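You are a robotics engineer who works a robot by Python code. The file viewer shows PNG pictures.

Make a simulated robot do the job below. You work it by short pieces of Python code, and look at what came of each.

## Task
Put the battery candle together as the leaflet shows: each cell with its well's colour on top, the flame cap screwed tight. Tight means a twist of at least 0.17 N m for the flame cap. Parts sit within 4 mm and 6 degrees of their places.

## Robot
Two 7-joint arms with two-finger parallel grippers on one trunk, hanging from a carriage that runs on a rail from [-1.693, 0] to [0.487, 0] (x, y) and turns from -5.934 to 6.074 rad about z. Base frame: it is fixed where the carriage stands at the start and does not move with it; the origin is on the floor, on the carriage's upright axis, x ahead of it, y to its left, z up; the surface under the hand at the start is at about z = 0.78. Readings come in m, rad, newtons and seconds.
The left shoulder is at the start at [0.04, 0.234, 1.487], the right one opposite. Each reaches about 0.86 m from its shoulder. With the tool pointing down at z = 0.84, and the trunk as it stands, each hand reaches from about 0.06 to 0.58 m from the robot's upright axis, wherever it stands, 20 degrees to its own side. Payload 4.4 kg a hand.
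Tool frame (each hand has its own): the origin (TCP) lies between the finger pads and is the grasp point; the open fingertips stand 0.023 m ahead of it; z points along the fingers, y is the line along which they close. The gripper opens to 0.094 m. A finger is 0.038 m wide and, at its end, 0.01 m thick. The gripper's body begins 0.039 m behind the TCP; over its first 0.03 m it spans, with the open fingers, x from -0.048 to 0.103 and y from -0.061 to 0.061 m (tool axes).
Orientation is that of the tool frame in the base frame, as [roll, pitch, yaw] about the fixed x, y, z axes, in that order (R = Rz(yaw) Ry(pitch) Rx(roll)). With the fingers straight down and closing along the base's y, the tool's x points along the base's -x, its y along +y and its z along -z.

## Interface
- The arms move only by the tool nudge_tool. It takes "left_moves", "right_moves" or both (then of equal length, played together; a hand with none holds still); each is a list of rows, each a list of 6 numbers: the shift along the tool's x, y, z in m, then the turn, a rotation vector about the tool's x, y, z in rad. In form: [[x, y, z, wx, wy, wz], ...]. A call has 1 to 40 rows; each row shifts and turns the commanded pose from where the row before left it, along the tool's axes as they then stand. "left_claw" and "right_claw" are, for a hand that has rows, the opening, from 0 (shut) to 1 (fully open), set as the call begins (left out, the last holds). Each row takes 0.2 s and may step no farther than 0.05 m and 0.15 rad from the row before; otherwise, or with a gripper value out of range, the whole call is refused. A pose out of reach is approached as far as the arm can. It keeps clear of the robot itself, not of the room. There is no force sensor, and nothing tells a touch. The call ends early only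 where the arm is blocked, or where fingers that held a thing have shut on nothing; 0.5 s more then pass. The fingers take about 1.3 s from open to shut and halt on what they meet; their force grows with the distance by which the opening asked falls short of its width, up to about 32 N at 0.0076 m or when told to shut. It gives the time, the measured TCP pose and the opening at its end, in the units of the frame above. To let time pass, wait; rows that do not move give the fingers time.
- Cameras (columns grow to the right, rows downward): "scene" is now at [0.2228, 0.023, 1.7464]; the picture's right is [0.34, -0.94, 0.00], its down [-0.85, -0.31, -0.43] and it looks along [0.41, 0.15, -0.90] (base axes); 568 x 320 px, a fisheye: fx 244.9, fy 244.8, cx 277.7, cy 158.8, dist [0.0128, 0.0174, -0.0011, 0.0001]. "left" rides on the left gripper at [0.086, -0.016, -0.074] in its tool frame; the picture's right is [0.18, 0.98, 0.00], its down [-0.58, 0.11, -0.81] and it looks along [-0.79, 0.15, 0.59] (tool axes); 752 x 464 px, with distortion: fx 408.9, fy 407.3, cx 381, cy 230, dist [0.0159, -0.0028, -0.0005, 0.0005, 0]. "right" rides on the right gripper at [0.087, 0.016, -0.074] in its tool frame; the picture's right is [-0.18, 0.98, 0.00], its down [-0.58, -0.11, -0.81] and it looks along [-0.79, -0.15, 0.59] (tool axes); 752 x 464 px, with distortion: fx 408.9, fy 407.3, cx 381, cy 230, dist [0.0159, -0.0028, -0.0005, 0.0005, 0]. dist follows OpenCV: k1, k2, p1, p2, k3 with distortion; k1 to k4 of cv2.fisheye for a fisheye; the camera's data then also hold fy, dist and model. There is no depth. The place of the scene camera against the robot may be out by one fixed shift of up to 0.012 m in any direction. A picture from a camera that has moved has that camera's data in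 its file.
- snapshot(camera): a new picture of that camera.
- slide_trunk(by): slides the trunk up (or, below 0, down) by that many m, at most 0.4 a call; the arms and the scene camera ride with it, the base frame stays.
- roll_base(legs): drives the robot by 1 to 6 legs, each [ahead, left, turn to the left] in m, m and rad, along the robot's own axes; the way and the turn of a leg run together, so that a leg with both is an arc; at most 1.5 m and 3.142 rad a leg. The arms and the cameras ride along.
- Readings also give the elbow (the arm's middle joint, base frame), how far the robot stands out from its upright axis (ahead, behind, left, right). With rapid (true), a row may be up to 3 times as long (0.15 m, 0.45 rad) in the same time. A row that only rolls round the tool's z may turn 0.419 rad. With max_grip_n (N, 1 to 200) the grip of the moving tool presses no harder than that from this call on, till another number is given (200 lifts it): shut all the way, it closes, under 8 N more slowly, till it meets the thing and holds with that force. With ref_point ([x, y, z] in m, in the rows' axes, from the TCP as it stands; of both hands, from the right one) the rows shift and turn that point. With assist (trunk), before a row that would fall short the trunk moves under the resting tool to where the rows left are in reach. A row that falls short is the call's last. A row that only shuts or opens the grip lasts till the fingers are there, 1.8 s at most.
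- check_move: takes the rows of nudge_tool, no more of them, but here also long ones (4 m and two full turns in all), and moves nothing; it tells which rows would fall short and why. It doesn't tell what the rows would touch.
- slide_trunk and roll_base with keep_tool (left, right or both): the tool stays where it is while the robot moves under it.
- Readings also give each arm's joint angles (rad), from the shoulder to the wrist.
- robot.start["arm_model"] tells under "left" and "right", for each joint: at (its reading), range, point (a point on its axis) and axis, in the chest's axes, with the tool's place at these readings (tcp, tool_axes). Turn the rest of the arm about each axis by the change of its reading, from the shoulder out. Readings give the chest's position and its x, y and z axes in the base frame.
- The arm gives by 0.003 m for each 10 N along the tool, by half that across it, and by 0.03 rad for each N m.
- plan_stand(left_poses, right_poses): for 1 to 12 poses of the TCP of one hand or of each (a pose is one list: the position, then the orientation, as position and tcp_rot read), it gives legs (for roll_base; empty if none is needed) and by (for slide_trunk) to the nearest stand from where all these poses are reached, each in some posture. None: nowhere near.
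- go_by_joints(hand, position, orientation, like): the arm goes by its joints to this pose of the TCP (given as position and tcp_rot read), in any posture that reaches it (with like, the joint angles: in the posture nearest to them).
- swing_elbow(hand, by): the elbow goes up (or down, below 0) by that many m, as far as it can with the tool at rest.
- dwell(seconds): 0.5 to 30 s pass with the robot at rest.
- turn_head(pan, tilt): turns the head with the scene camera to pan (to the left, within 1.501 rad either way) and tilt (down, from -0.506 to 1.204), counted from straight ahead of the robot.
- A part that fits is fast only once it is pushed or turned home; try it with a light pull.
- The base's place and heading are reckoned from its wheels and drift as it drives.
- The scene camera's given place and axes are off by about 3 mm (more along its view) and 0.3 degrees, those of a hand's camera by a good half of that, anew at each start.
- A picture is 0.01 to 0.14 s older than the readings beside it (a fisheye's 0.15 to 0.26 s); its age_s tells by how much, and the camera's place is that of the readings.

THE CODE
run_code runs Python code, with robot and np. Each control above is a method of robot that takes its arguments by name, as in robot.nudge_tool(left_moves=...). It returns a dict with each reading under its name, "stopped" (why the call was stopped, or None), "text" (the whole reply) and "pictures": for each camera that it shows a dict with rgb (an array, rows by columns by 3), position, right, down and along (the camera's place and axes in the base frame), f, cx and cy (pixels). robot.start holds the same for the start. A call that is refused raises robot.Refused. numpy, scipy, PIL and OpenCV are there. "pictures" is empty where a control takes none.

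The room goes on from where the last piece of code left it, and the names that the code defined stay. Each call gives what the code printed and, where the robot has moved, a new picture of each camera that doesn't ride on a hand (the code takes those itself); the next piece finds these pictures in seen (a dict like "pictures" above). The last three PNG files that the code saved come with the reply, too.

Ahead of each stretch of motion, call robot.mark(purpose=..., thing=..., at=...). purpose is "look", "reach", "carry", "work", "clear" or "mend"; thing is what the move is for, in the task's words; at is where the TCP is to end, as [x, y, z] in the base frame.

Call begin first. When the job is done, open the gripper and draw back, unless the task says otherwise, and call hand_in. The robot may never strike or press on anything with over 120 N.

Request:
begin()

```text
The code runs in /workdir/runs/start0.
time: 0.0
left_position: [0.5147, 0.3233, 1.0603]
left_tcp_rot: [-3.141, 0.001, -3.142]
left_opening: 0.0943
left_joint angles: [0.48, 0.625, -0.574, 1.524, 0.759, -1.644, 0.428]
left_elbow: [0.2101, 0.4379, 1.2207]
right_position: [0.5894, -0.1989, 1.1362]
right_tcp_rot: [3.141, -0.001, 3.14]
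right_opening: 0.094
right_joint angles: [0.846, 0.443, -0.867, 1.375, 0.867, -1.717, 0.642]
right_elbow: [0.315, -0.3738, 1.2718]
trunk travel left (down, up): [-0.704, 0.066]
robot x, y, heading: [0.0015, -0.0045, 0.001]
stands out: [0.643, 0.094, 0.522, 0.458]
chest position: [0.0019, 0.0007, 1.487]
chest axes: [[1.0, 0.0, 0.0], [0.0, 1.0, 0.0], [0.0, 0.0, 1.0]]
head pan, tilt: [0.351, 1.121]
at 0 s; pictures: scene
```

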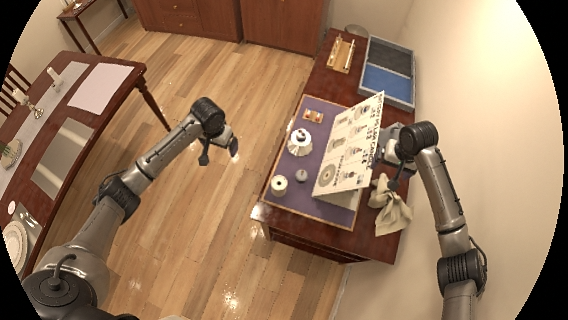

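```python
from PIL import Image
import cv2, json
print(robot.start.keys())
print(robot.start['text'])
print(robot.start['arm_model'])
def save(p,name,scale=1,crop=None):
    im=Image.fromarray(np.asarray(p['rgb']).astype(np.uint8))
    if crop: im=im.crop(crop)
    if scale!=1: im=im.resize((int(im.width*scale),int(im.height*scale)),Image.LANCZOS)
    im.save(name)
S=robot.snapshot(camera='scene')['pictures']['scene']
L=robot.snapshot(camera='left')['pictures']['left']
R_=robot.snapshot(camera='right')['pictures']['right']
print({k:v for k,v in S.items() if k!='rgb'})
print({k:v for k,v in R_.items() if k!='rgb'})
save(S,'s.png',6,(240,70,440,250)); save(L,'l.png'); save(R_,'r.png',1.5)
```

```text
dict_keys(['stopped', 'text', 'time', 'left_position', 'left_tcp_rot', 'left_opening', 'left_joint angles', 'left_elbow', 'right_position', 'right_tcp_rot', 'right_opening', 'right_joint angles', 'right_elbow', 'trunk travel left (down, up)', 'robot x, y, heading', 'stands out', 'chest position', 'chest axes', 'head pan, tilt', 'pictures', 'arm_model'])
time: 0.0
left_position: [0.5147, 0.3233, 1.0603]
left_tcp_rot: [-3.141, 0.001, -3.142]
left_opening: 0.0943
left_joint angles: [0.48, 0.625, -0.574, 1.524, 0.759, -1.644, 0.428]
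left_elbow: [0.2101, 0.4379, 1.2207]
right_position: [0.5894, -0.1989, 1.1362]
right_tcp_rot: [3.141, -0.001, 3.14]
right_opening: 0.094
right_joint angles: [0.846, 0.443, -0.867, 1.375, 0.867, -1.717, 0.642]
right_elbow: [0.315, -0.3738, 1.2718]
trunk travel left (down, up): [-0.704, 0.066]
robot x, y, heading: [0.0015, -0.0045, 0.001]
stands out: [0.643, 0.094, 0.522, 0.458]
chest position: [0.0019, 0.0007, 1.487]
chest axes: [[1.0, 0.0, 0.0], [0.0, 1.0, 0.0], [0.0, 0.0, 1.0]]
head pan, tilt: [0.351, 1.121]
{'left': {'at': [0.48084, 0.62396, -0.57456, 1.5242, 0.75869, -1.64393, 0.42761], 'range': [[-1.15192, 2.96706], [-0.40143, 2.56563], [-2.56563, 2.56563], [0.03491, 2.51327], [-2.86234, 2.86234], [-2.00713, 2.00713], [-3.00197, 3.00197]], 'point': [[0.04, 0.1614, 0.0], [0.04, 0.2344, 0.0], [0.0822, 0.3, -0.0808], [0.2084, 0.4394, -0.2661], [0.3134, 0.4152, -0.2811], [0.5143, 0.3237, -0.2649], [0.5143, 0.3237, -0.3199]], 'axis': [[0.0, -1.0, 0.0], [0.8866, 0.0, 0.4625], [-0.3753, -0.5843, 0.7195], [-0.255, -0.6812, -0.6862], [-0.9076, 0.4134, -0.0731], [-0.4145, -0.91, 0.0], [0.0, 0.0, 1.0]], 'slides': [False, False, False, False, False, False, False], 'tcp': [0.5143, 0.3237, -0.4269], 'tool_axes': [[-1.0, -0.0001, 0.0], [-0.0001, 1.0, 0.0], [0.0, 0.0, -1.0]]}, 'right': {'at': [0.84579, 0.44349, -0.86708, 1.37602, 0.8676, -1.71758, 0.64176], 'range': [[-1.15192, 2.96706], [-0.40143, 2.56563], [-2.56563, 2.56563], [0.03491, 2.51327], [-2.86234, 2.86234], [-2.00713, 2.00713], [-3.00197, 3.00197]], 'point': [[0.04, -0.1614, 0.0], [0.04, -0.2343, 0.0], [0.116, -0.2826, -0.0673], [0.3143, -0.3735, -0.2159], [0.4135, -0.3291, -0.2207], [0.5888, -0.1979, -0.1883], [0.5888, -0.1979, -0.2433]], 'axis': [[0.0, -1.0, 0.0], [-0.6631, 0.0, -0.7485], [0.6761, -0.4291, -0.599], [0.2977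, -0.5845, 0.7548], [0.7921, 0.5926, 0.1465], [0.599, -0.8007, 0.0003], [0.0003, -0.0002, -1.0]], 'slides': [False, False, False, False, False, False, False], 'tcp': [0.5888, -0.198, -0.3503], 'tool_axes': [[-1.0, -0.0006, -0.0003], [-0.0006, 1.0, -0.0002], [0.0003, -0.0002, -1.0]]}}
{'position': array([0.2228, 0.023 , 1.7464]), 'right': array([ 0.3439, -0.939 ,  0.    ]), 'down': array([-0.8456, -0.3097, -0.4349]), 'along': array([ 0.4083,  0.1496, -0.9005]), 'f': 244.9, 'cx': 277.7, 'cy': 158.8, 'fy': 244.8, 'dist': array([ 0.0128,  0.0174, -0.0011,  0.0001]), 'model': 'fisheye', 'age_s': 0.218}
{'position': array([ 0.5028, -0.1829,  1.2117]), 'right': array([1.848e-01, 9.828e-01, 7.000e-04]), 'down': array([ 0.5819, -0.11  ,  0.8057]), 'along': array([ 0.792 , -0.1485, -0.5922]), 'f': 408.9, 'cx': 381.0, 'cy': 230.0, 'fy': 407.3, 'dist': array([ 0.0159, -0.0028, -0.0005,  0.0005,  0.    ]), 'model': 'radial', 'age_s': 0.037}
at 0 s; pictures: s.png, l.png, r.png
```

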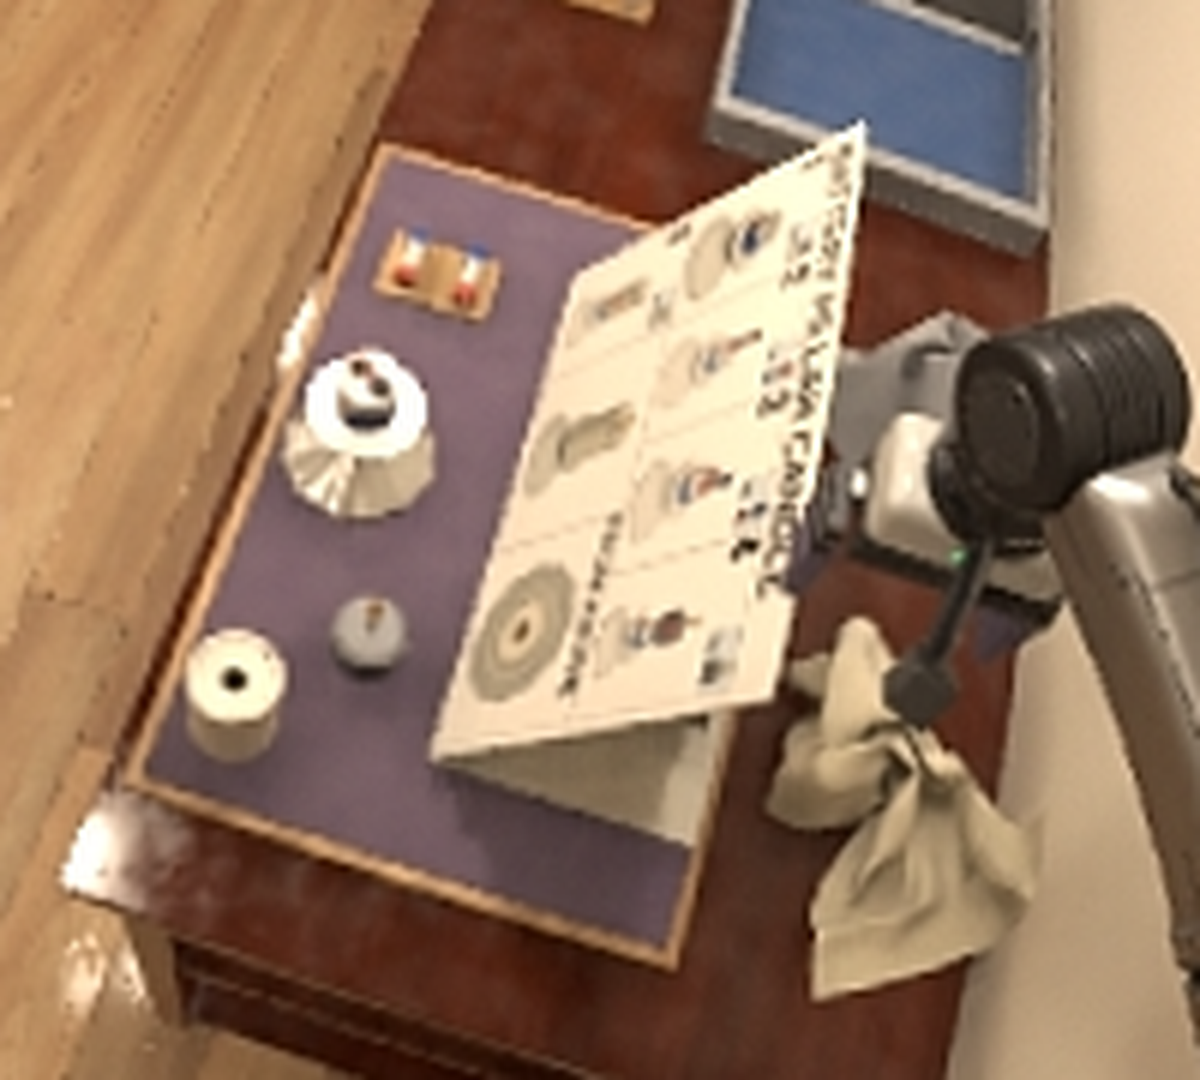

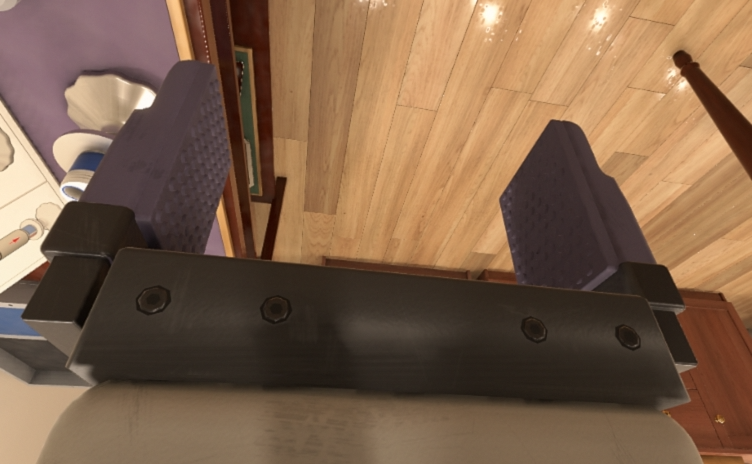

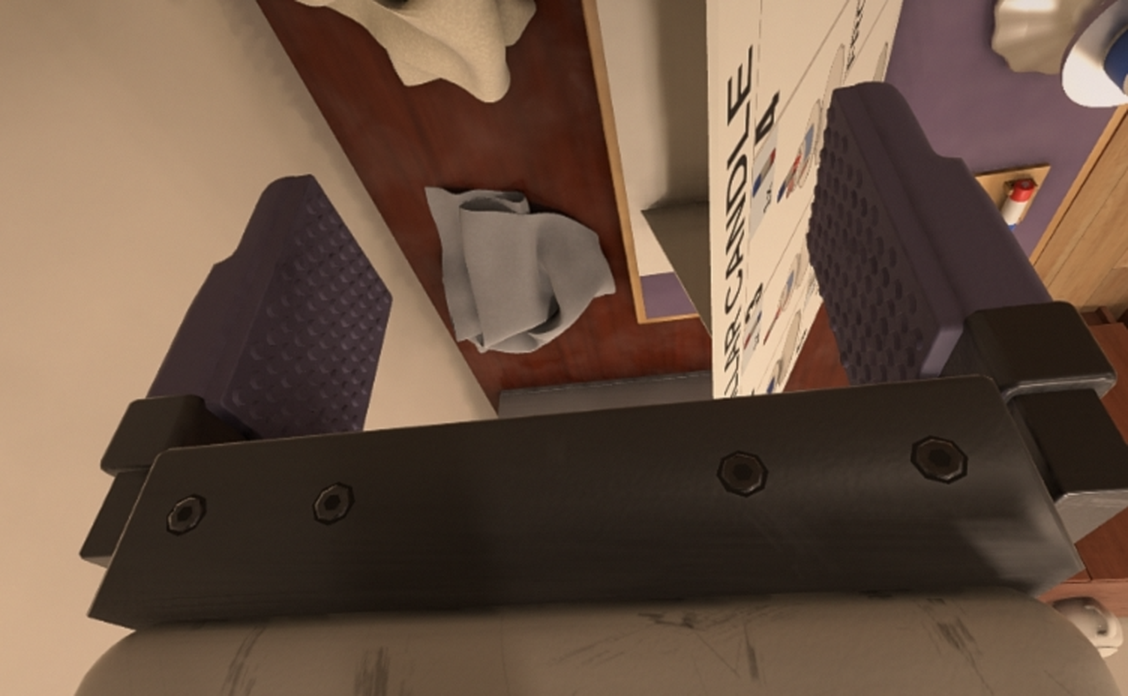

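```python
from scipy.spatial.transform import Rotation as Rot
def K(p): return np.array([[p['f'],0,p['cx']],[0,p.get('fy',p['f']),p['cy']],[0,0,1.]])
def Rc(p): return np.array([p['right'],p['down'],p['along']]).T
def ray(p,u,v):
    pt=np.array([[[u,v]]],float)
    if p['model']=='fisheye': n=cv2.fisheye.undistortPoints(pt,K(p),np.array(p['dist'],float))
    else: n=cv2.undistortPoints(pt,K(p),np.array(p['dist'],float))
    d=Rc(p)@np.array([n[0,0,0],n[0,0,1],1.]); return d/np.linalg.norm(d)
def hit(p,u,v,z):
    d=ray(p,u,v); o=np.array(p['position']); return o+d*(z-o[2])/d[2]
def proj(p,X):
    X=np.atleast_2d(np.array(X,float)); c=(X-np.array(p['position']))@Rc(p)
    if p['model']=='fisheye': uv,_=cv2.fisheye.projectPoints(c.reshape(-1,1,3),np.zeros(3),np.zeros(3),K(p),np.array(p['dist'],float))
    else: uv,_=cv2.projectPoints(c.reshape(-1,1,3),np.zeros(3),np.zeros(3),K(p),np.array(p['dist'],float))
    return uv.reshape(-1,2)
def tri(obs):
    A=np.zeros((3,3));b=np.zeros(3)
    for p,u,v in obs:
        d=ray(p,u,v);M=np.eye(3)-np.outer(d,d);A+=M;b+=M@np.array(p['position'])
    X=np.linalg.solve(A,b)
    return X,[np.round(proj(p,X)[0]-[u,v],1) for p,u,v in obs]
np.set_printoptions(precision=4,suppress=True)
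def s6(u,v): return (240+(u+.5)/6-.5,70+(v+.5)/6-.5)
for n,(u,v) in dict(matFL=(385,147),matNL=(128,780),matNR=(675,965),base=(360,455),cap=(370,645),sleeve=(232,715),cell1=(410,262),cell2=(470,278),leafN=(435,760),leafF=(578,275),tabNL=(65,890)).items():
    print(n,hit(S,*s6(u,v),0.785))
print(tri([(S,*s6(405,275)),(R_,1021/1.5,188/1.5)]))
print(tri([(S,*s6(378,288)),(R_,1050/1.5,166/1.5)]))
im=Image.fromarray(S['rgb']).crop((305,85,395,205)).resize((900,1200),Image.BICUBIC).rotate(108,expand=True,resample=Image.BICUBIC); im.save('s.png')
save(L,'l.png',4,(0,0,250,300))
```

```text
matFL [1.0526 0.1841 0.785 ]
matNL [0.4619 0.1834 0.785 ]
matNR [ 0.4612 -0.2081  0.785 ]
base [0.7553 0.1134 0.785 ]
cap [0.6123 0.0597 0.785 ]
sleeve [0.5303 0.1333 0.785 ]
cell1 [0.9411 0.1292 0.785 ]
cell2 [0.9434 0.0788 0.785 ]
leafN [ 0.5467 -0.0089  0.785 ]
leafF [ 0.9798 -0.0046  0.785 ]
tabNL [0.3756 0.1948 0.785 ]
(array([0.9172, 0.1294, 0.7925]), [array([-0.4,  0.6]), array([-1.2,  2.9])])
(array([0.8996, 0.1462, 0.7893]), [array([-0.4,  0.6]), array([-1.1,  2.9])])
at 0 s; pictures: s.png, l.png
```

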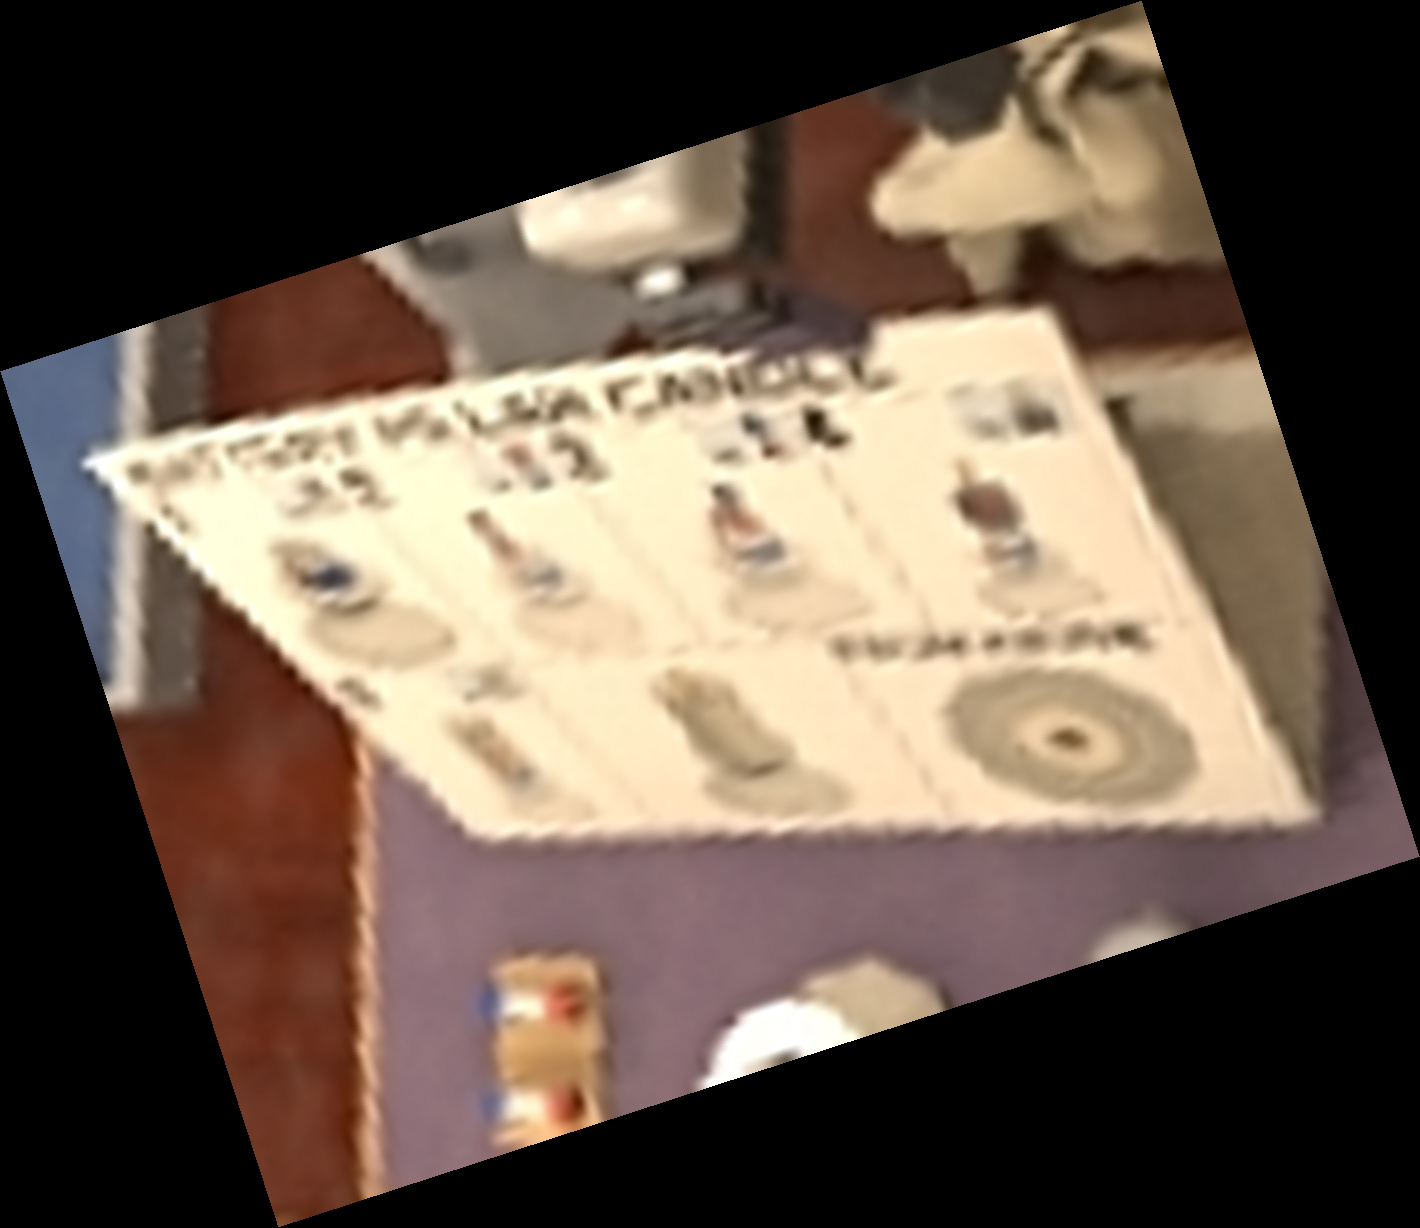

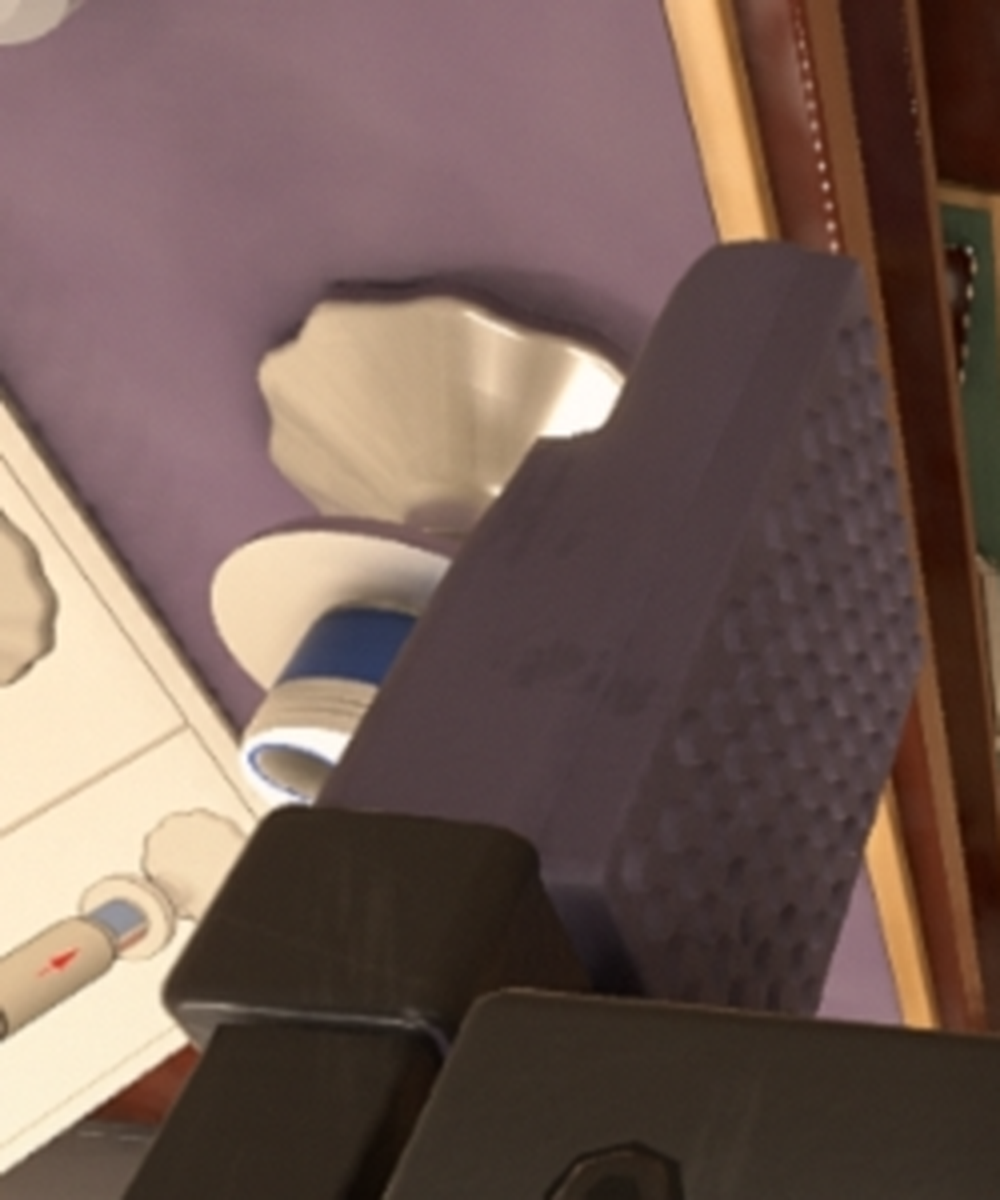

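```python
def hitax(p,u,v,ax,val):
    d=ray(p,u,v); o=np.array(p['position']); return o+d*(val-o[ax])/d[ax]
print('leaf top near',hitax(S,*s6(775,695),0,0.547),'far',hitax(S,*s6(862,122),0,0.98))
print('wall floor',hit(S,345,268,0),hit(S,331,318,0))
print('table back',hit(S,394,264,0.78),hit(S,414,120,0.78),hit(R_,257/1.5,0,0.78),hit(R_,497/1.5,410/1.5,0.78))
print('blue well',tri([(S,*s6(378,385)),(L,295/4,772/4)]))
print('foot',hit(L,262/4,378/4,0.787),hit(L,440/4,295/4,0.787),hit(L,320/4,303/4,0.787),hit(L,620/4,375/4,0.787))
save(S,'s.png',3)
```

```text
leaf top near [ 0.547  -0.1605  1.0558] far [ 0.98   -0.1571  1.0471]
wall floor [ 0.377  -0.4238  0.    ] [ 0.0089 -0.4417  0.    ]
table back [ 0.3769 -0.4249  0.78  ] [ 1.13   -0.4241  0.78  ] [ 0.6568 -0.4257  0.78  ] [ 1.2114 -0.4211  0.78  ]
blue well (array([0.7375, 0.1037, 0.9069]), [array([0.3, 1.4]), array([4.2, 6. ])])
foot [0.729  0.0483 0.787 ] [0.6961 0.0988 0.787 ] [0.7037 0.0704 0.787 ] [0.7114 0.1346 0.787 ]
at 0 s; pictures: s.png
```

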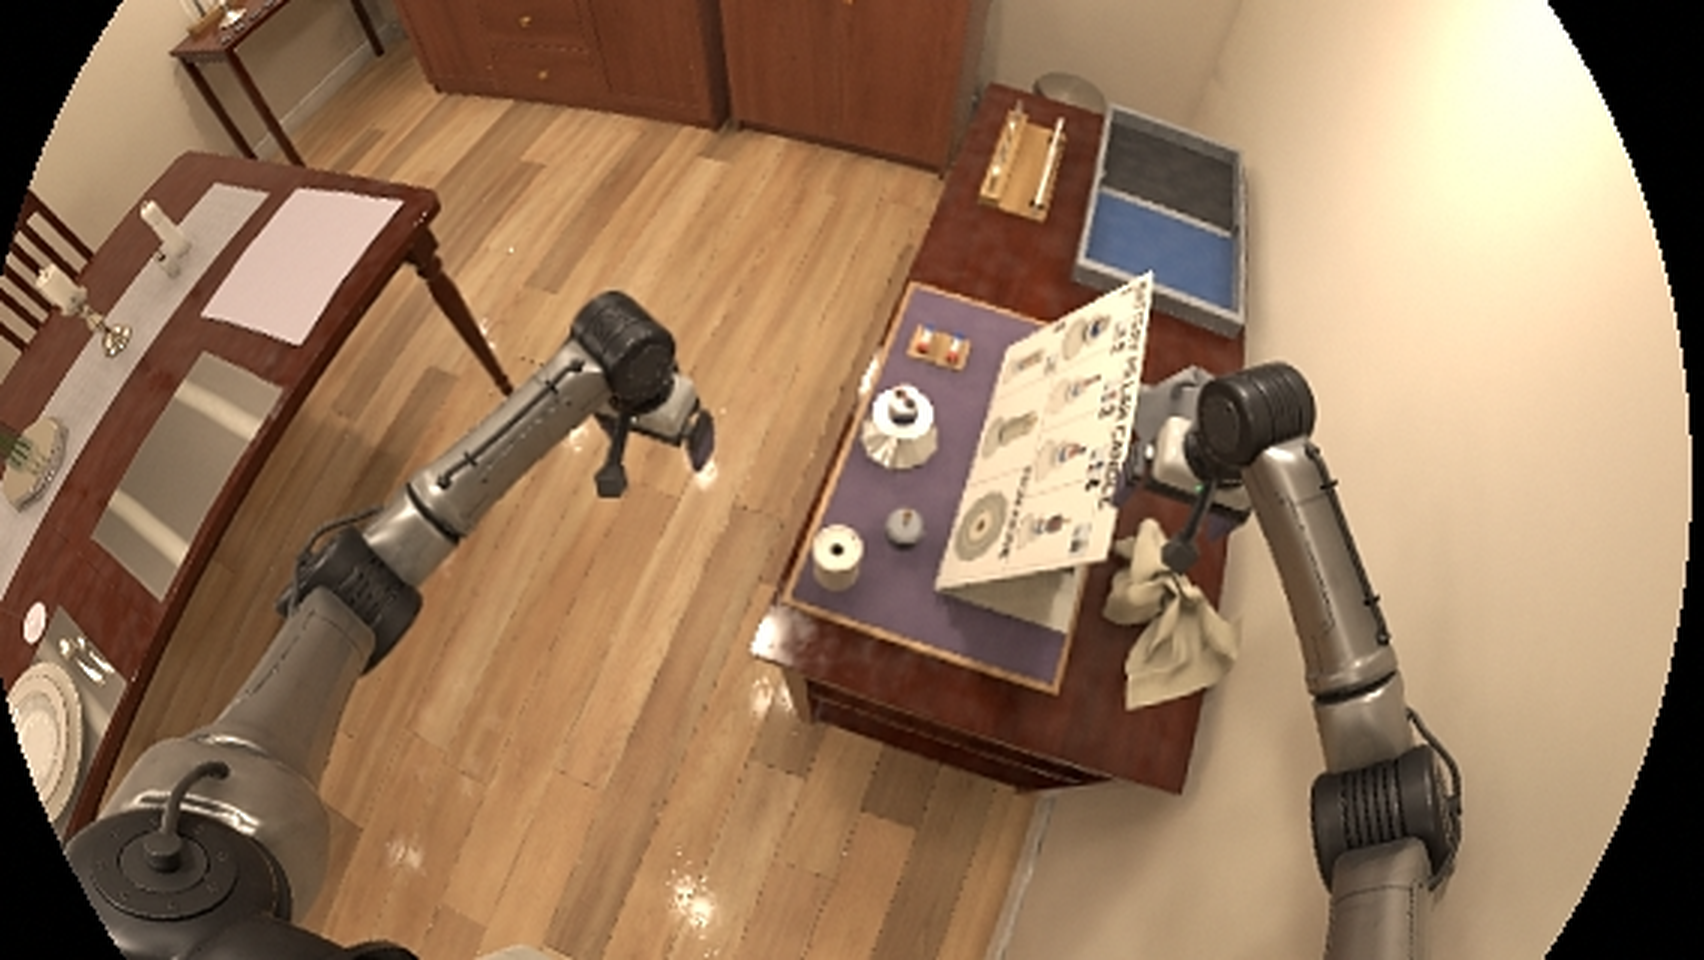

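```python
AM=robot.start['arm_model']
def fk(hand,q,chest_p,chest_R):
    m=AM[hand]; Rm=np.eye(3); t=np.zeros(3); pts=[];axs=[]
    for i in range(7):
        p=np.array(m['point'][i]); a=np.array(m['axis'][i]); a=a/np.linalg.norm(a)
        pts.append(Rm@p+t); axs.append(Rm@a)
        Ri=Rot.from_rotvec(a*(q[i]-m['at'][i])).as_matrix()
        t=Rm@(p-Ri@p)+t; Rm=Rm@Ri
    P=Rm@np.array(m['tcp'])+t; RR=Rm@np.array(m['tool_axes']).T
    return chest_R@P+chest_p, chest_R@RR, np.array(pts)@chest_R.T+chest_p, np.array(axs)@chest_R.T
def Rz(a): return Rot.from_euler('z',a).as_matrix()
def Ry(a): return Rot.from_euler('y',a).as_matrix()
def Rx(a): return Rot.from_euler('x',a).as_matrix()
DOWN=np.diag([-1.,1,-1])
def rpy(Rm): return Rot.from_matrix(Rm).as_euler('xyz').tolist()
st=robot.start
print(fk('left',st['left_joint angles'],np.array(st['chest position']),np.eye(3))[:3])
r=robot.check_move(left_moves=[[-0.05,0.0,0.05,0,0,0.5]])
print(r)
r=robot.check_move(right_moves=[[0.1,0.26,0.3,0,0,0.0]])
print(r)
print(robot.plan_stand(left_poses=[[0.93,0.08,0.81]+rpy(DOWN),[0.53,0.13,0.86]+rpy(DOWN)],right_poses=[[0.61,0.06,0.81]+rpy(DOWN),[0.755,0.11,0.93]+rpy(DOWN)]))
print(robot.plan_stand(right_poses=[[0.93,0.13,0.81]+rpy(DOWN),[0.61,0.06,0.81]+rpy(DOWN),[0.755,0.11,0.93]+rpy(DOWN)]))
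save(S,'s.png',10,(170,85,260,180))
```

```text
(array([0.5159, 0.3251, 1.0599]), array([[-1.    , -0.0015, -0.0008],
       [-0.0015,  1.    ,  0.0005],
       [ 0.0008,  0.0005, -1.    ]]), array([[0.0419, 0.1621, 1.487 ],
       [0.0419, 0.2351, 1.487 ],
       [0.084 , 0.3008, 1.4062],
       [0.21  , 0.4404, 1.221 ],
       [0.315 , 0.4164, 1.2059],
       [0.516 , 0.325 , 1.2219],
       [0.516 , 0.3251, 1.1669]]))
{'stopped': None, 'text': 'every row is in reach', 'every row is in reach': '', 'pictures': {}}
{'stopped': None, 'text': 'right hand would fall short: row 1 (row 1: the arm is stretched; short by 0.041 m and 0.0 rad; the last pose is in reach with the trunk moved by -0.15 m; with assist the robot looks for a place from which the rows are in reach)', 'right hand would fall short': 'row 1 (row 1: the arm is stretched; short by 0.041 m and 0.0 rad; the last pose is in reach with the trunk moved by -0.15 m; with assist the robot looks for a place from which the rows are in reach)', 'pictures': {}}
{'stopped': None, 'text': 'legs: [[0.45, 0.0001, 0.0]]\nby: -0.2', 'legs': [[0.45, 0.0001, 0.0]], 'by': -0.2, 'pictures': {}}
{'stopped': None, 'text': 'legs: [[0.3749, 0.0, 0.0], [0.0, 0.0, 0.524]]\nby: -0.3', 'legs': [[0.3749, 0.0, 0.0], [0.0, 0.0, 0.524]], 'by': -0.3, 'pictures': {}}
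at 0 s; pictures: scene, s.png
```

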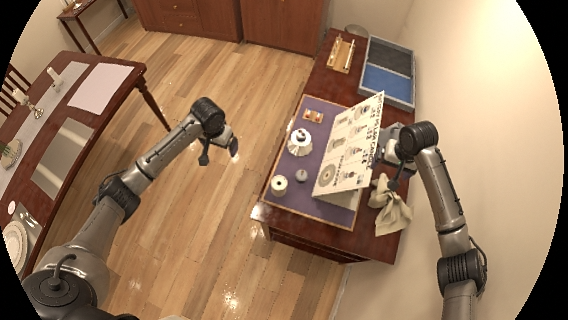

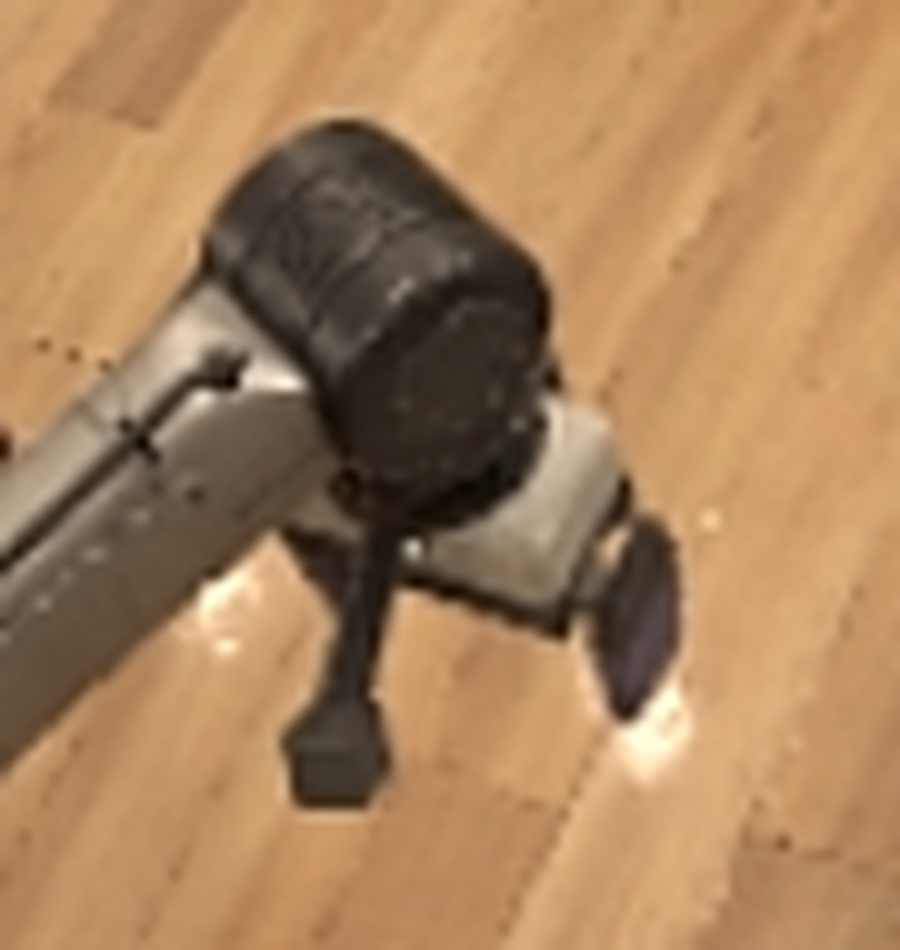

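```python
def ik(hand,q,P,Rt,cp,cR,it=30):
    q=np.array(q,float); rg=np.array(AM[hand]['range'])
    for _ in range(it):
        p,Rm,pts,axs=fk(hand,q,cp,cR)
        e=np.r_[P-p,Rot.from_matrix(Rt@Rm.T).as_rotvec()*0.3]
        if np.linalg.norm(e)<2e-4: break
        J=np.vstack([np.cross(axs,p-pts).T,axs.T*0.3])
        dq=J.T@np.linalg.solve(J@J.T+1e-4*np.eye(6),e)
        s=np.abs(dq).max()
        if s>0.3: dq*=0.3/s
        q=np.clip(q+dq,rg[:,0]+0.02,rg[:,1]-0.02)
    return q,np.linalg.norm(e)
LA=np.array([0.547,-0.007,0.785]); LU=np.array([0,-0.153,0.271]); LN=np.linalg.norm(LU); LU/=LN
def dleaf(X):
    d=X-LA; a=np.clip(d[:,0],0,0.433); b=np.clip(d@LU,0,LN)
    return np.linalg.norm(d-np.outer(a,[1,0,0])-np.outer(b,LU),axis=1)
def clear(hand,q,cp,cR):
    p,Rm,pts,_=fk(hand,q,cp,cR)
    ch=[pts[1],pts[3],pts[4],pts[5],pts[6]]
    X=np.vstack([np.linspace(ch[i],ch[i+1],8) for i in range(4)])
    return dleaf(X).min(), X[:,1].min(), pts[3]
def interp(P0,R0,P1,R1,n):
    rv=Rot.from_matrix(R1@R0.T).as_rotvec()
    return [(P0+(P1-P0)*s,Rot.from_rotvec(rv*s).as_matrix()@R0) for s in np.linspace(0,1,n+1)[1:]]
def simpath(hand,q,poses,cp,cR,n=6,verbose=True):
    P0,R0,_,_=fk(hand,q,cp,cR); out=[]
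    for name,P,Rt in poses:
        P=np.array(P,float); me=0;ml=9;mw=9
        for p,r in interp(P0,R0,P,Rt,n):
            q,e=ik(hand,q,p,r,cp,cR); c=clear(hand,q,cp,cR); me=max(me,e);ml=min(ml,c[0]);mw=min(mw,c[1])
        if verbose: print(f'  {hand} {name}: err {me:.3f} leaf {ml:.3f} miny {mw:.2f} elbow {np.round(c[2],2)} q {np.round(q,2)}')
        P0,R0=P,Rt
    return q
for X,h,dz in [(0.45,0.35,-0.05),(0.48,0.6,-0.05),(0.48,0.0,-0.05),(0.33,0.35,-0.05)]:
    cp=np.array([X,0,1.487+dz]);cR=Rz(h); print(X,h,dz)
    simpath('right',st['right_joint angles'],[('over',[0.92,0.1,1.05],DOWN),('cell1',[0.915,0.128,0.815],Ry(-0.5)@DOWN),('well',[0.755,0.11,0.96],DOWN),('cap',[0.61,0.06,0.82],DOWN),('screw',[0.755,0.11,0.93],DOWN)],cp,cR)
    simpath('left',st['left_joint angles'],[('look',[0.76,0.22,1.06],Rx(-0.4)@Rz(-1.57)@DOWN),('cell1',[0.915,0.128,0.815],Ry(-0.5)@DOWN),('cell2',[0.94,0.078,0.815],DOWN),('sleeve',[0.53,0.13,0.87],DOWN)],cp,cR)
```

```text
0.45 0.35 -0.05
  right over: err 0.000 leaf 0.098 miny -0.24 elbow [ 0.81 -0.2   1.15] q [ 0.63  0.29 -0.92  1.67  0.68 -1.83  1.3 ]
  right cell1: err 0.000 leaf 0.044 miny -0.21 elbow [ 0.74 -0.15  1.11] q [ 0.48  0.08 -1.2   1.01 -0.03 -1.09  1.53]
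  right well: err 0.000 leaf 0.028 miny -0.21 elbow [ 0.71 -0.21  1.09] q [ 0.33  0.22 -1.08  1.81  0.4  -1.76  1.48]
  right cap: err 0.000 leaf 0.004 miny -0.26 elbow [ 0.62 -0.26  1.07] q [ 0.05  0.25 -1.27  1.62  0.13 -1.4   1.61]
  right screw: err 0.000 leaf 0.003 miny -0.25 elbow [ 0.71 -0.21  1.09] q [ 0.32  0.22 -1.1   1.73  0.38 -1.67  1.46]
  left look: err 0.000 leaf 0.418 miny 0.23 elbow [0.5  0.47 1.16] q [ 0.49  0.61 -0.94  2.04  1.07 -1.52 -0.85]
  left cell1: err 0.000 leaf 0.178 miny 0.13 elbow [0.55 0.21 1.09] q [ 0.29 -0.13 -0.66  0.94 -0.13 -0.77  0.41]
  left cell2: err 0.039 leaf 0.155 miny 0.09 elbow [0.69 0.17 1.2 ] q [ 0.72 -0.38 -0.64  0.1   0.15 -0.93  0.31]
  left sleeve: err 1.626 leaf 0.566 miny -0.02 elbow [0.4  0.38 1.78] q [ 2.95  0.44 -0.54  0.05  1.25 -1.93 -2.98]
0.48 0.6 -0.05
  right over: err 0.000 leaf 0.092 miny -0.22 elbow [ 0.88 -0.22  1.14] q [ 0.45  0.53 -0.78  1.95  0.71 -1.85  1.5 ]
  right cell1: err 0.000 leaf 0.029 miny -0.22 elbow [ 0.8  -0.17  1.1 ] q [ 0.33  0.3  -1.09  1.29 -0.07 -1.23  1.68]
  right well: err 0.000 leaf 0.021 miny -0.21 elbow [ 0.77 -0.21  1.09] q [ 0.18  0.36 -0.98  1.99  0.36 -1.77  1.66]
  right cap: err 0.000 leaf 0.002 miny -0.25 elbow [ 0.68 -0.25  1.07] q [-0.07  0.3  -1.19  1.7   0.04 -1.39  1.8 ]
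  right screw: err 0.000 leaf 0.002 miny -0.24 elbow [ 0.77 -0.22  1.09] q [ 0.17  0.36 -1.    1.91  0.34 -1.68  1.65]
  left look: err 0.000 leaf 0.418 miny 0.22 elbow [0.48 0.44 1.15] q [ 0.59  0.42 -1.07  1.95  1.07 -1.59 -0.95]
  left cell1: err 0.000 leaf 0.178 miny 0.13 elbow [0.55 0.19 1.1 ] q [ 0.3  -0.26 -0.8   0.81 -0.11 -0.72  0.31]
  left cell2: err 0.202 leaf 0.168 miny 0.11 elbow [0.64 0.19 1.17] q [ 0.61 -0.38 -1.13  0.35  0.4  -1.07  0.36]
  left sleeve: err 0.000 leaf 0.153 miny 0.09 elbow [0.3  0.35 1.1 ] q [-0.01  0.51 -1.34  1.97  0.1  -1.47  0.76]
0.48 0.0 -0.05
  right over: err 0.000 leaf 0.107 miny -0.35 elbow [ 0.77 -0.19  1.16] q [ 0.71 -0.05 -1.11  1.44  0.62 -1.8   1.16]
  right cell1: err 0.000 leaf 0.064 miny -0.23 elbow [ 0.7  -0.11  1.13] q [ 0.53 -0.24 -1.41  0.69 -0.02 -0.94  1.43]
  right well: err 0.000 leaf 0.033 miny -0.23 elbow [ 0.67 -0.2   1.09] q [ 0.39 -0.   -1.29  1.65  0.38 -1.75  1.34]
  right cap: err 0.000 leaf 0.002 miny -0.25 elbow [ 0.57 -0.25  1.07] q [ 0.13  0.13 -1.48  1.53  0.14 -1.41  1.46]
  right screw: err 0.000 leaf 0.004 miny -0.25 elbow [ 0.66 -0.2   1.09] q [ 0.37  0.   -1.31  1.57  0.36 -1.66  1.32]
  left look: err 0.000 leaf 0.418 miny 0.23 elbow [0.56 0.54 1.23] q [ 0.09  1.02 -0.71  2.34  1.01 -1.25 -0.62]
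  left cell1: err 0.000 leaf 0.178 miny 0.13 elbow [0.55 0.25 1.06] q [ 0.01  0.08 -0.44  1.36 -0.17 -0.89  0.53]
  left cell2: err 0.000 leaf 0.141 miny 0.08 elbow [0.66 0.2  1.09] q [ 0.3  -0.07 -0.42  1.02  0.06 -1.32  0.4 ]
  left sleeve: err 0.000 leaf 0.153 miny 0.09 elbow [0.29 0.31 1.15] q [-0.76  0.26 -0.55  2.05 -0.21 -1.29  0.63]
0.33 0.35 -0.05
  right over: err 0.000 leaf 0.140 miny -0.23 elbow [ 0.74 -0.17  1.2 ] q [ 0.82  0.24 -0.87  1.24  0.73 -1.68  1.04]
  right cell1: err 0.000 leaf 0.098 miny -0.21 elbow [ 0.66 -0.04  1.18] q [ 0.73 -0.16 -1.1   0.24  0.14 -0.65  1.28]
  right well: err 0.000 leaf 0.055 miny -0.21 elbow [ 0.65 -0.2   1.12] q [ 0.49  0.23 -0.97  1.56  0.53 -1.66  1.28]
  right cap: err 0.000 leaf 0.002 miny -0.25 elbow [ 0.55 -0.25  1.08] q [ 0.19  0.27 -1.12  1.52  0.29 -1.37  1.41]
  right screw: err 0.000 leaf 0.002 miny -0.24 elbow [ 0.64 -0.2   1.12] q [ 0.48  0.22 -0.99  1.48  0.51 -1.58  1.26]
  left look: err 0.000 leaf 0.418 miny 0.23 elbow [0.47 0.43 1.18] q [ 0.69  0.4  -0.95  1.63  1.12 -1.53 -1.  ]
  left cell1: err 0.040 leaf 0.189 miny 0.13 elbow [0.57 0.16 1.2 ] q [ 0.75 -0.38 -1.04  0.05  0.28 -0.4   0.51]
  left cell2: err 0.143 leaf 0.186 miny 0.13 elbow [0.57 0.16 1.2 ] q [ 0.83 -0.38 -1.91  0.05  1.54 -0.96  0.28]
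  left sleeve: err 1.049 leaf 0.157 miny -0.00 elbow [0.66 0.2  1.42] q [ 1.58 -0.38 -2.55  1.95  0.17 -0.37 -2.98]
at 0 s; pictures: none, as the robot has not moved
```

```python
robot.mark(purpose='reach',thing='cells',at=[0.94,0.40,1.06])
st=robot.roll_base(legs=[[0.478,-0.036,0.15]])
print(st['text'])
S1=robot.snapshot(camera='scene')['pictures']['scene']
save(S1,'s.png',4,(200,100,480,320))
```

```text
time: 3.0
left_position: [0.9402, 0.3955, 1.0591]
left_tcp_rot: [3.14, -0.001, -2.994]
left_opening: 0.0943
left_joint angles: [0.482, 0.623, -0.574, 1.524, 0.759, -1.644, 0.428]
left_elbow: [0.6215, 0.465, 1.221]
right_position: [1.0904, -0.1107, 1.1374]
right_tcp_rot: [-3.14, 0.001, -2.994]
right_opening: 0.094
right_joint angles: [0.846, 0.443, -0.867, 1.375, 0.867, -1.717, 0.642]
right_elbow: [0.8461, -0.3246, 1.2745]
trunk travel left (down, up): [-0.704, 0.066]
robot x, y, heading: [0.4796, 0.002, 0.146]
stands out: [0.643, 0.094, 0.522, 0.458]
chest position: [0.4782, 0.0007, 1.487]
chest axes: [[0.9894, 0.1453, -0.0001], [-0.1453, 0.9894, 0.0001], [0.0001, 0.0, 1.0]]
head pan, tilt: [0.351, 1.121]
at 3 s; pictures: scene, s.png
```

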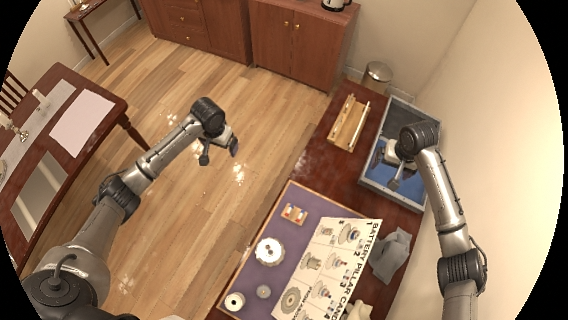

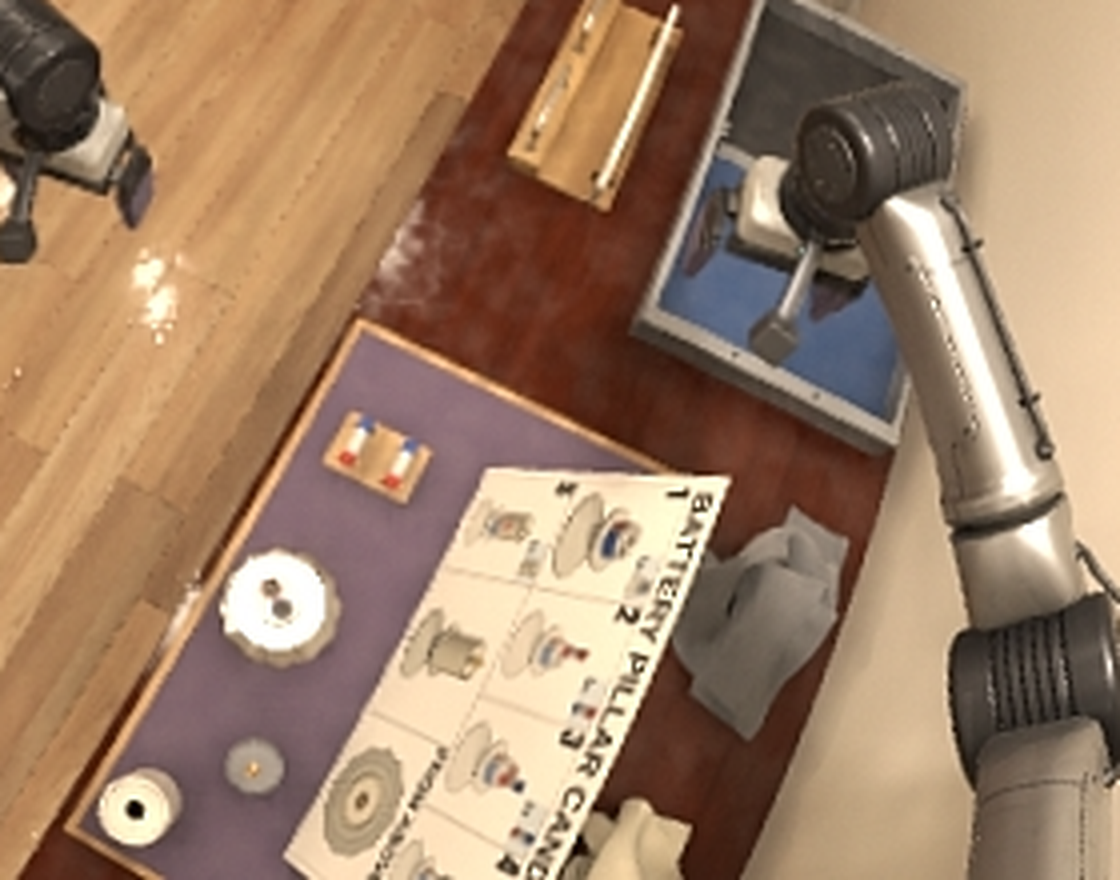

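```python
def rect(p,O,U,V,w,h,res):
    a=np.arange(0,w,res);b=np.arange(0,h,res);A,B=np.meshgrid(a,b)
    X=np.array(O)+A.reshape(-1,1)*np.array(U)+B.reshape(-1,1)*np.array(V)
    uv=proj(p,X).reshape(len(b),len(a),2).astype(np.float32)
    return cv2.remap(np.asarray(p['rgb']),uv[...,0],uv[...,1],cv2.INTER_CUBIC)
Image.fromarray(rect(S1,LA+LU*(LN+0.01)+[0.443,0,0],[-1,0,0],-LU,0.453,0.33,0.0004)).save('leaf.png')
save(S1,'s.png',10,(215,190,325,320))
def s4(u,v): return (200+(u+.5)/4-.5,100+(v+.5)/4-.5)
for n,a,b in [('blue',(378,385),(281,609)),('red',(360,366),(271,587)),('sleeve',(234,678),(135,808)),('flame',(376,608),(251,770)),('matNL',(122,783),(66,828)),('matFL',(383,142),(359,320)),('leafN',(432,760),(285,855)),('leafF',(578,272),(486,467)),('leafTF',(862,122),(729,477)),('c1r',(405,275),(348,458)),('c2r',(466,293),(391,481))]:
    print(n,tri([(S,*s6(*a)),(S1,*s4(*b))]))
```

```text
blue (array([0.7345, 0.1056, 0.9212]), [array([-0., -0.]), array([0., 0.])])
red (array([0.747 , 0.1219, 0.9172]), [array([-0.1, -0. ]), array([0.1, 0. ])])
sleeve (array([0.5215, 0.1297, 0.8853]), [array([-0.2, -0. ]), array([0.2, 0.1])])
flame (array([0.6002, 0.0614, 0.8782]), [array([-0.3, -0.1]), array([0.3, 0.1])])
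matNL (array([0.4532, 0.1827, 0.8064]), [array([0., 0.]), array([-0., -0.])])
matFL (array([1.0305, 0.1825, 0.8161]), [array([-0.1, -0. ]), array([0.1, 0. ])])
leafN (array([ 0.537 , -0.0044,  0.8113]), [array([-0.4, -0.1]), array([0.4, 0.2])])
leafF (array([0.9499, 0.0002, 0.8262]), [array([-0.6, -0.1]), array([0.7, 0.3])])
leafTF (array([ 0.9564, -0.1521,  1.0692]), [array([0.2, 0. ]), array([-0.2, -0.1])])
c1r (array([0.8958, 0.1249, 0.8275]), [array([-0.1, -0. ]), array([0.1, 0. ])])
c2r (array([0.8946, 0.0769, 0.8301]), [array([-0.3, -0.1]), array([0.4, 0.2])])
at 3 s; pictures: leaf.png, s.png
```

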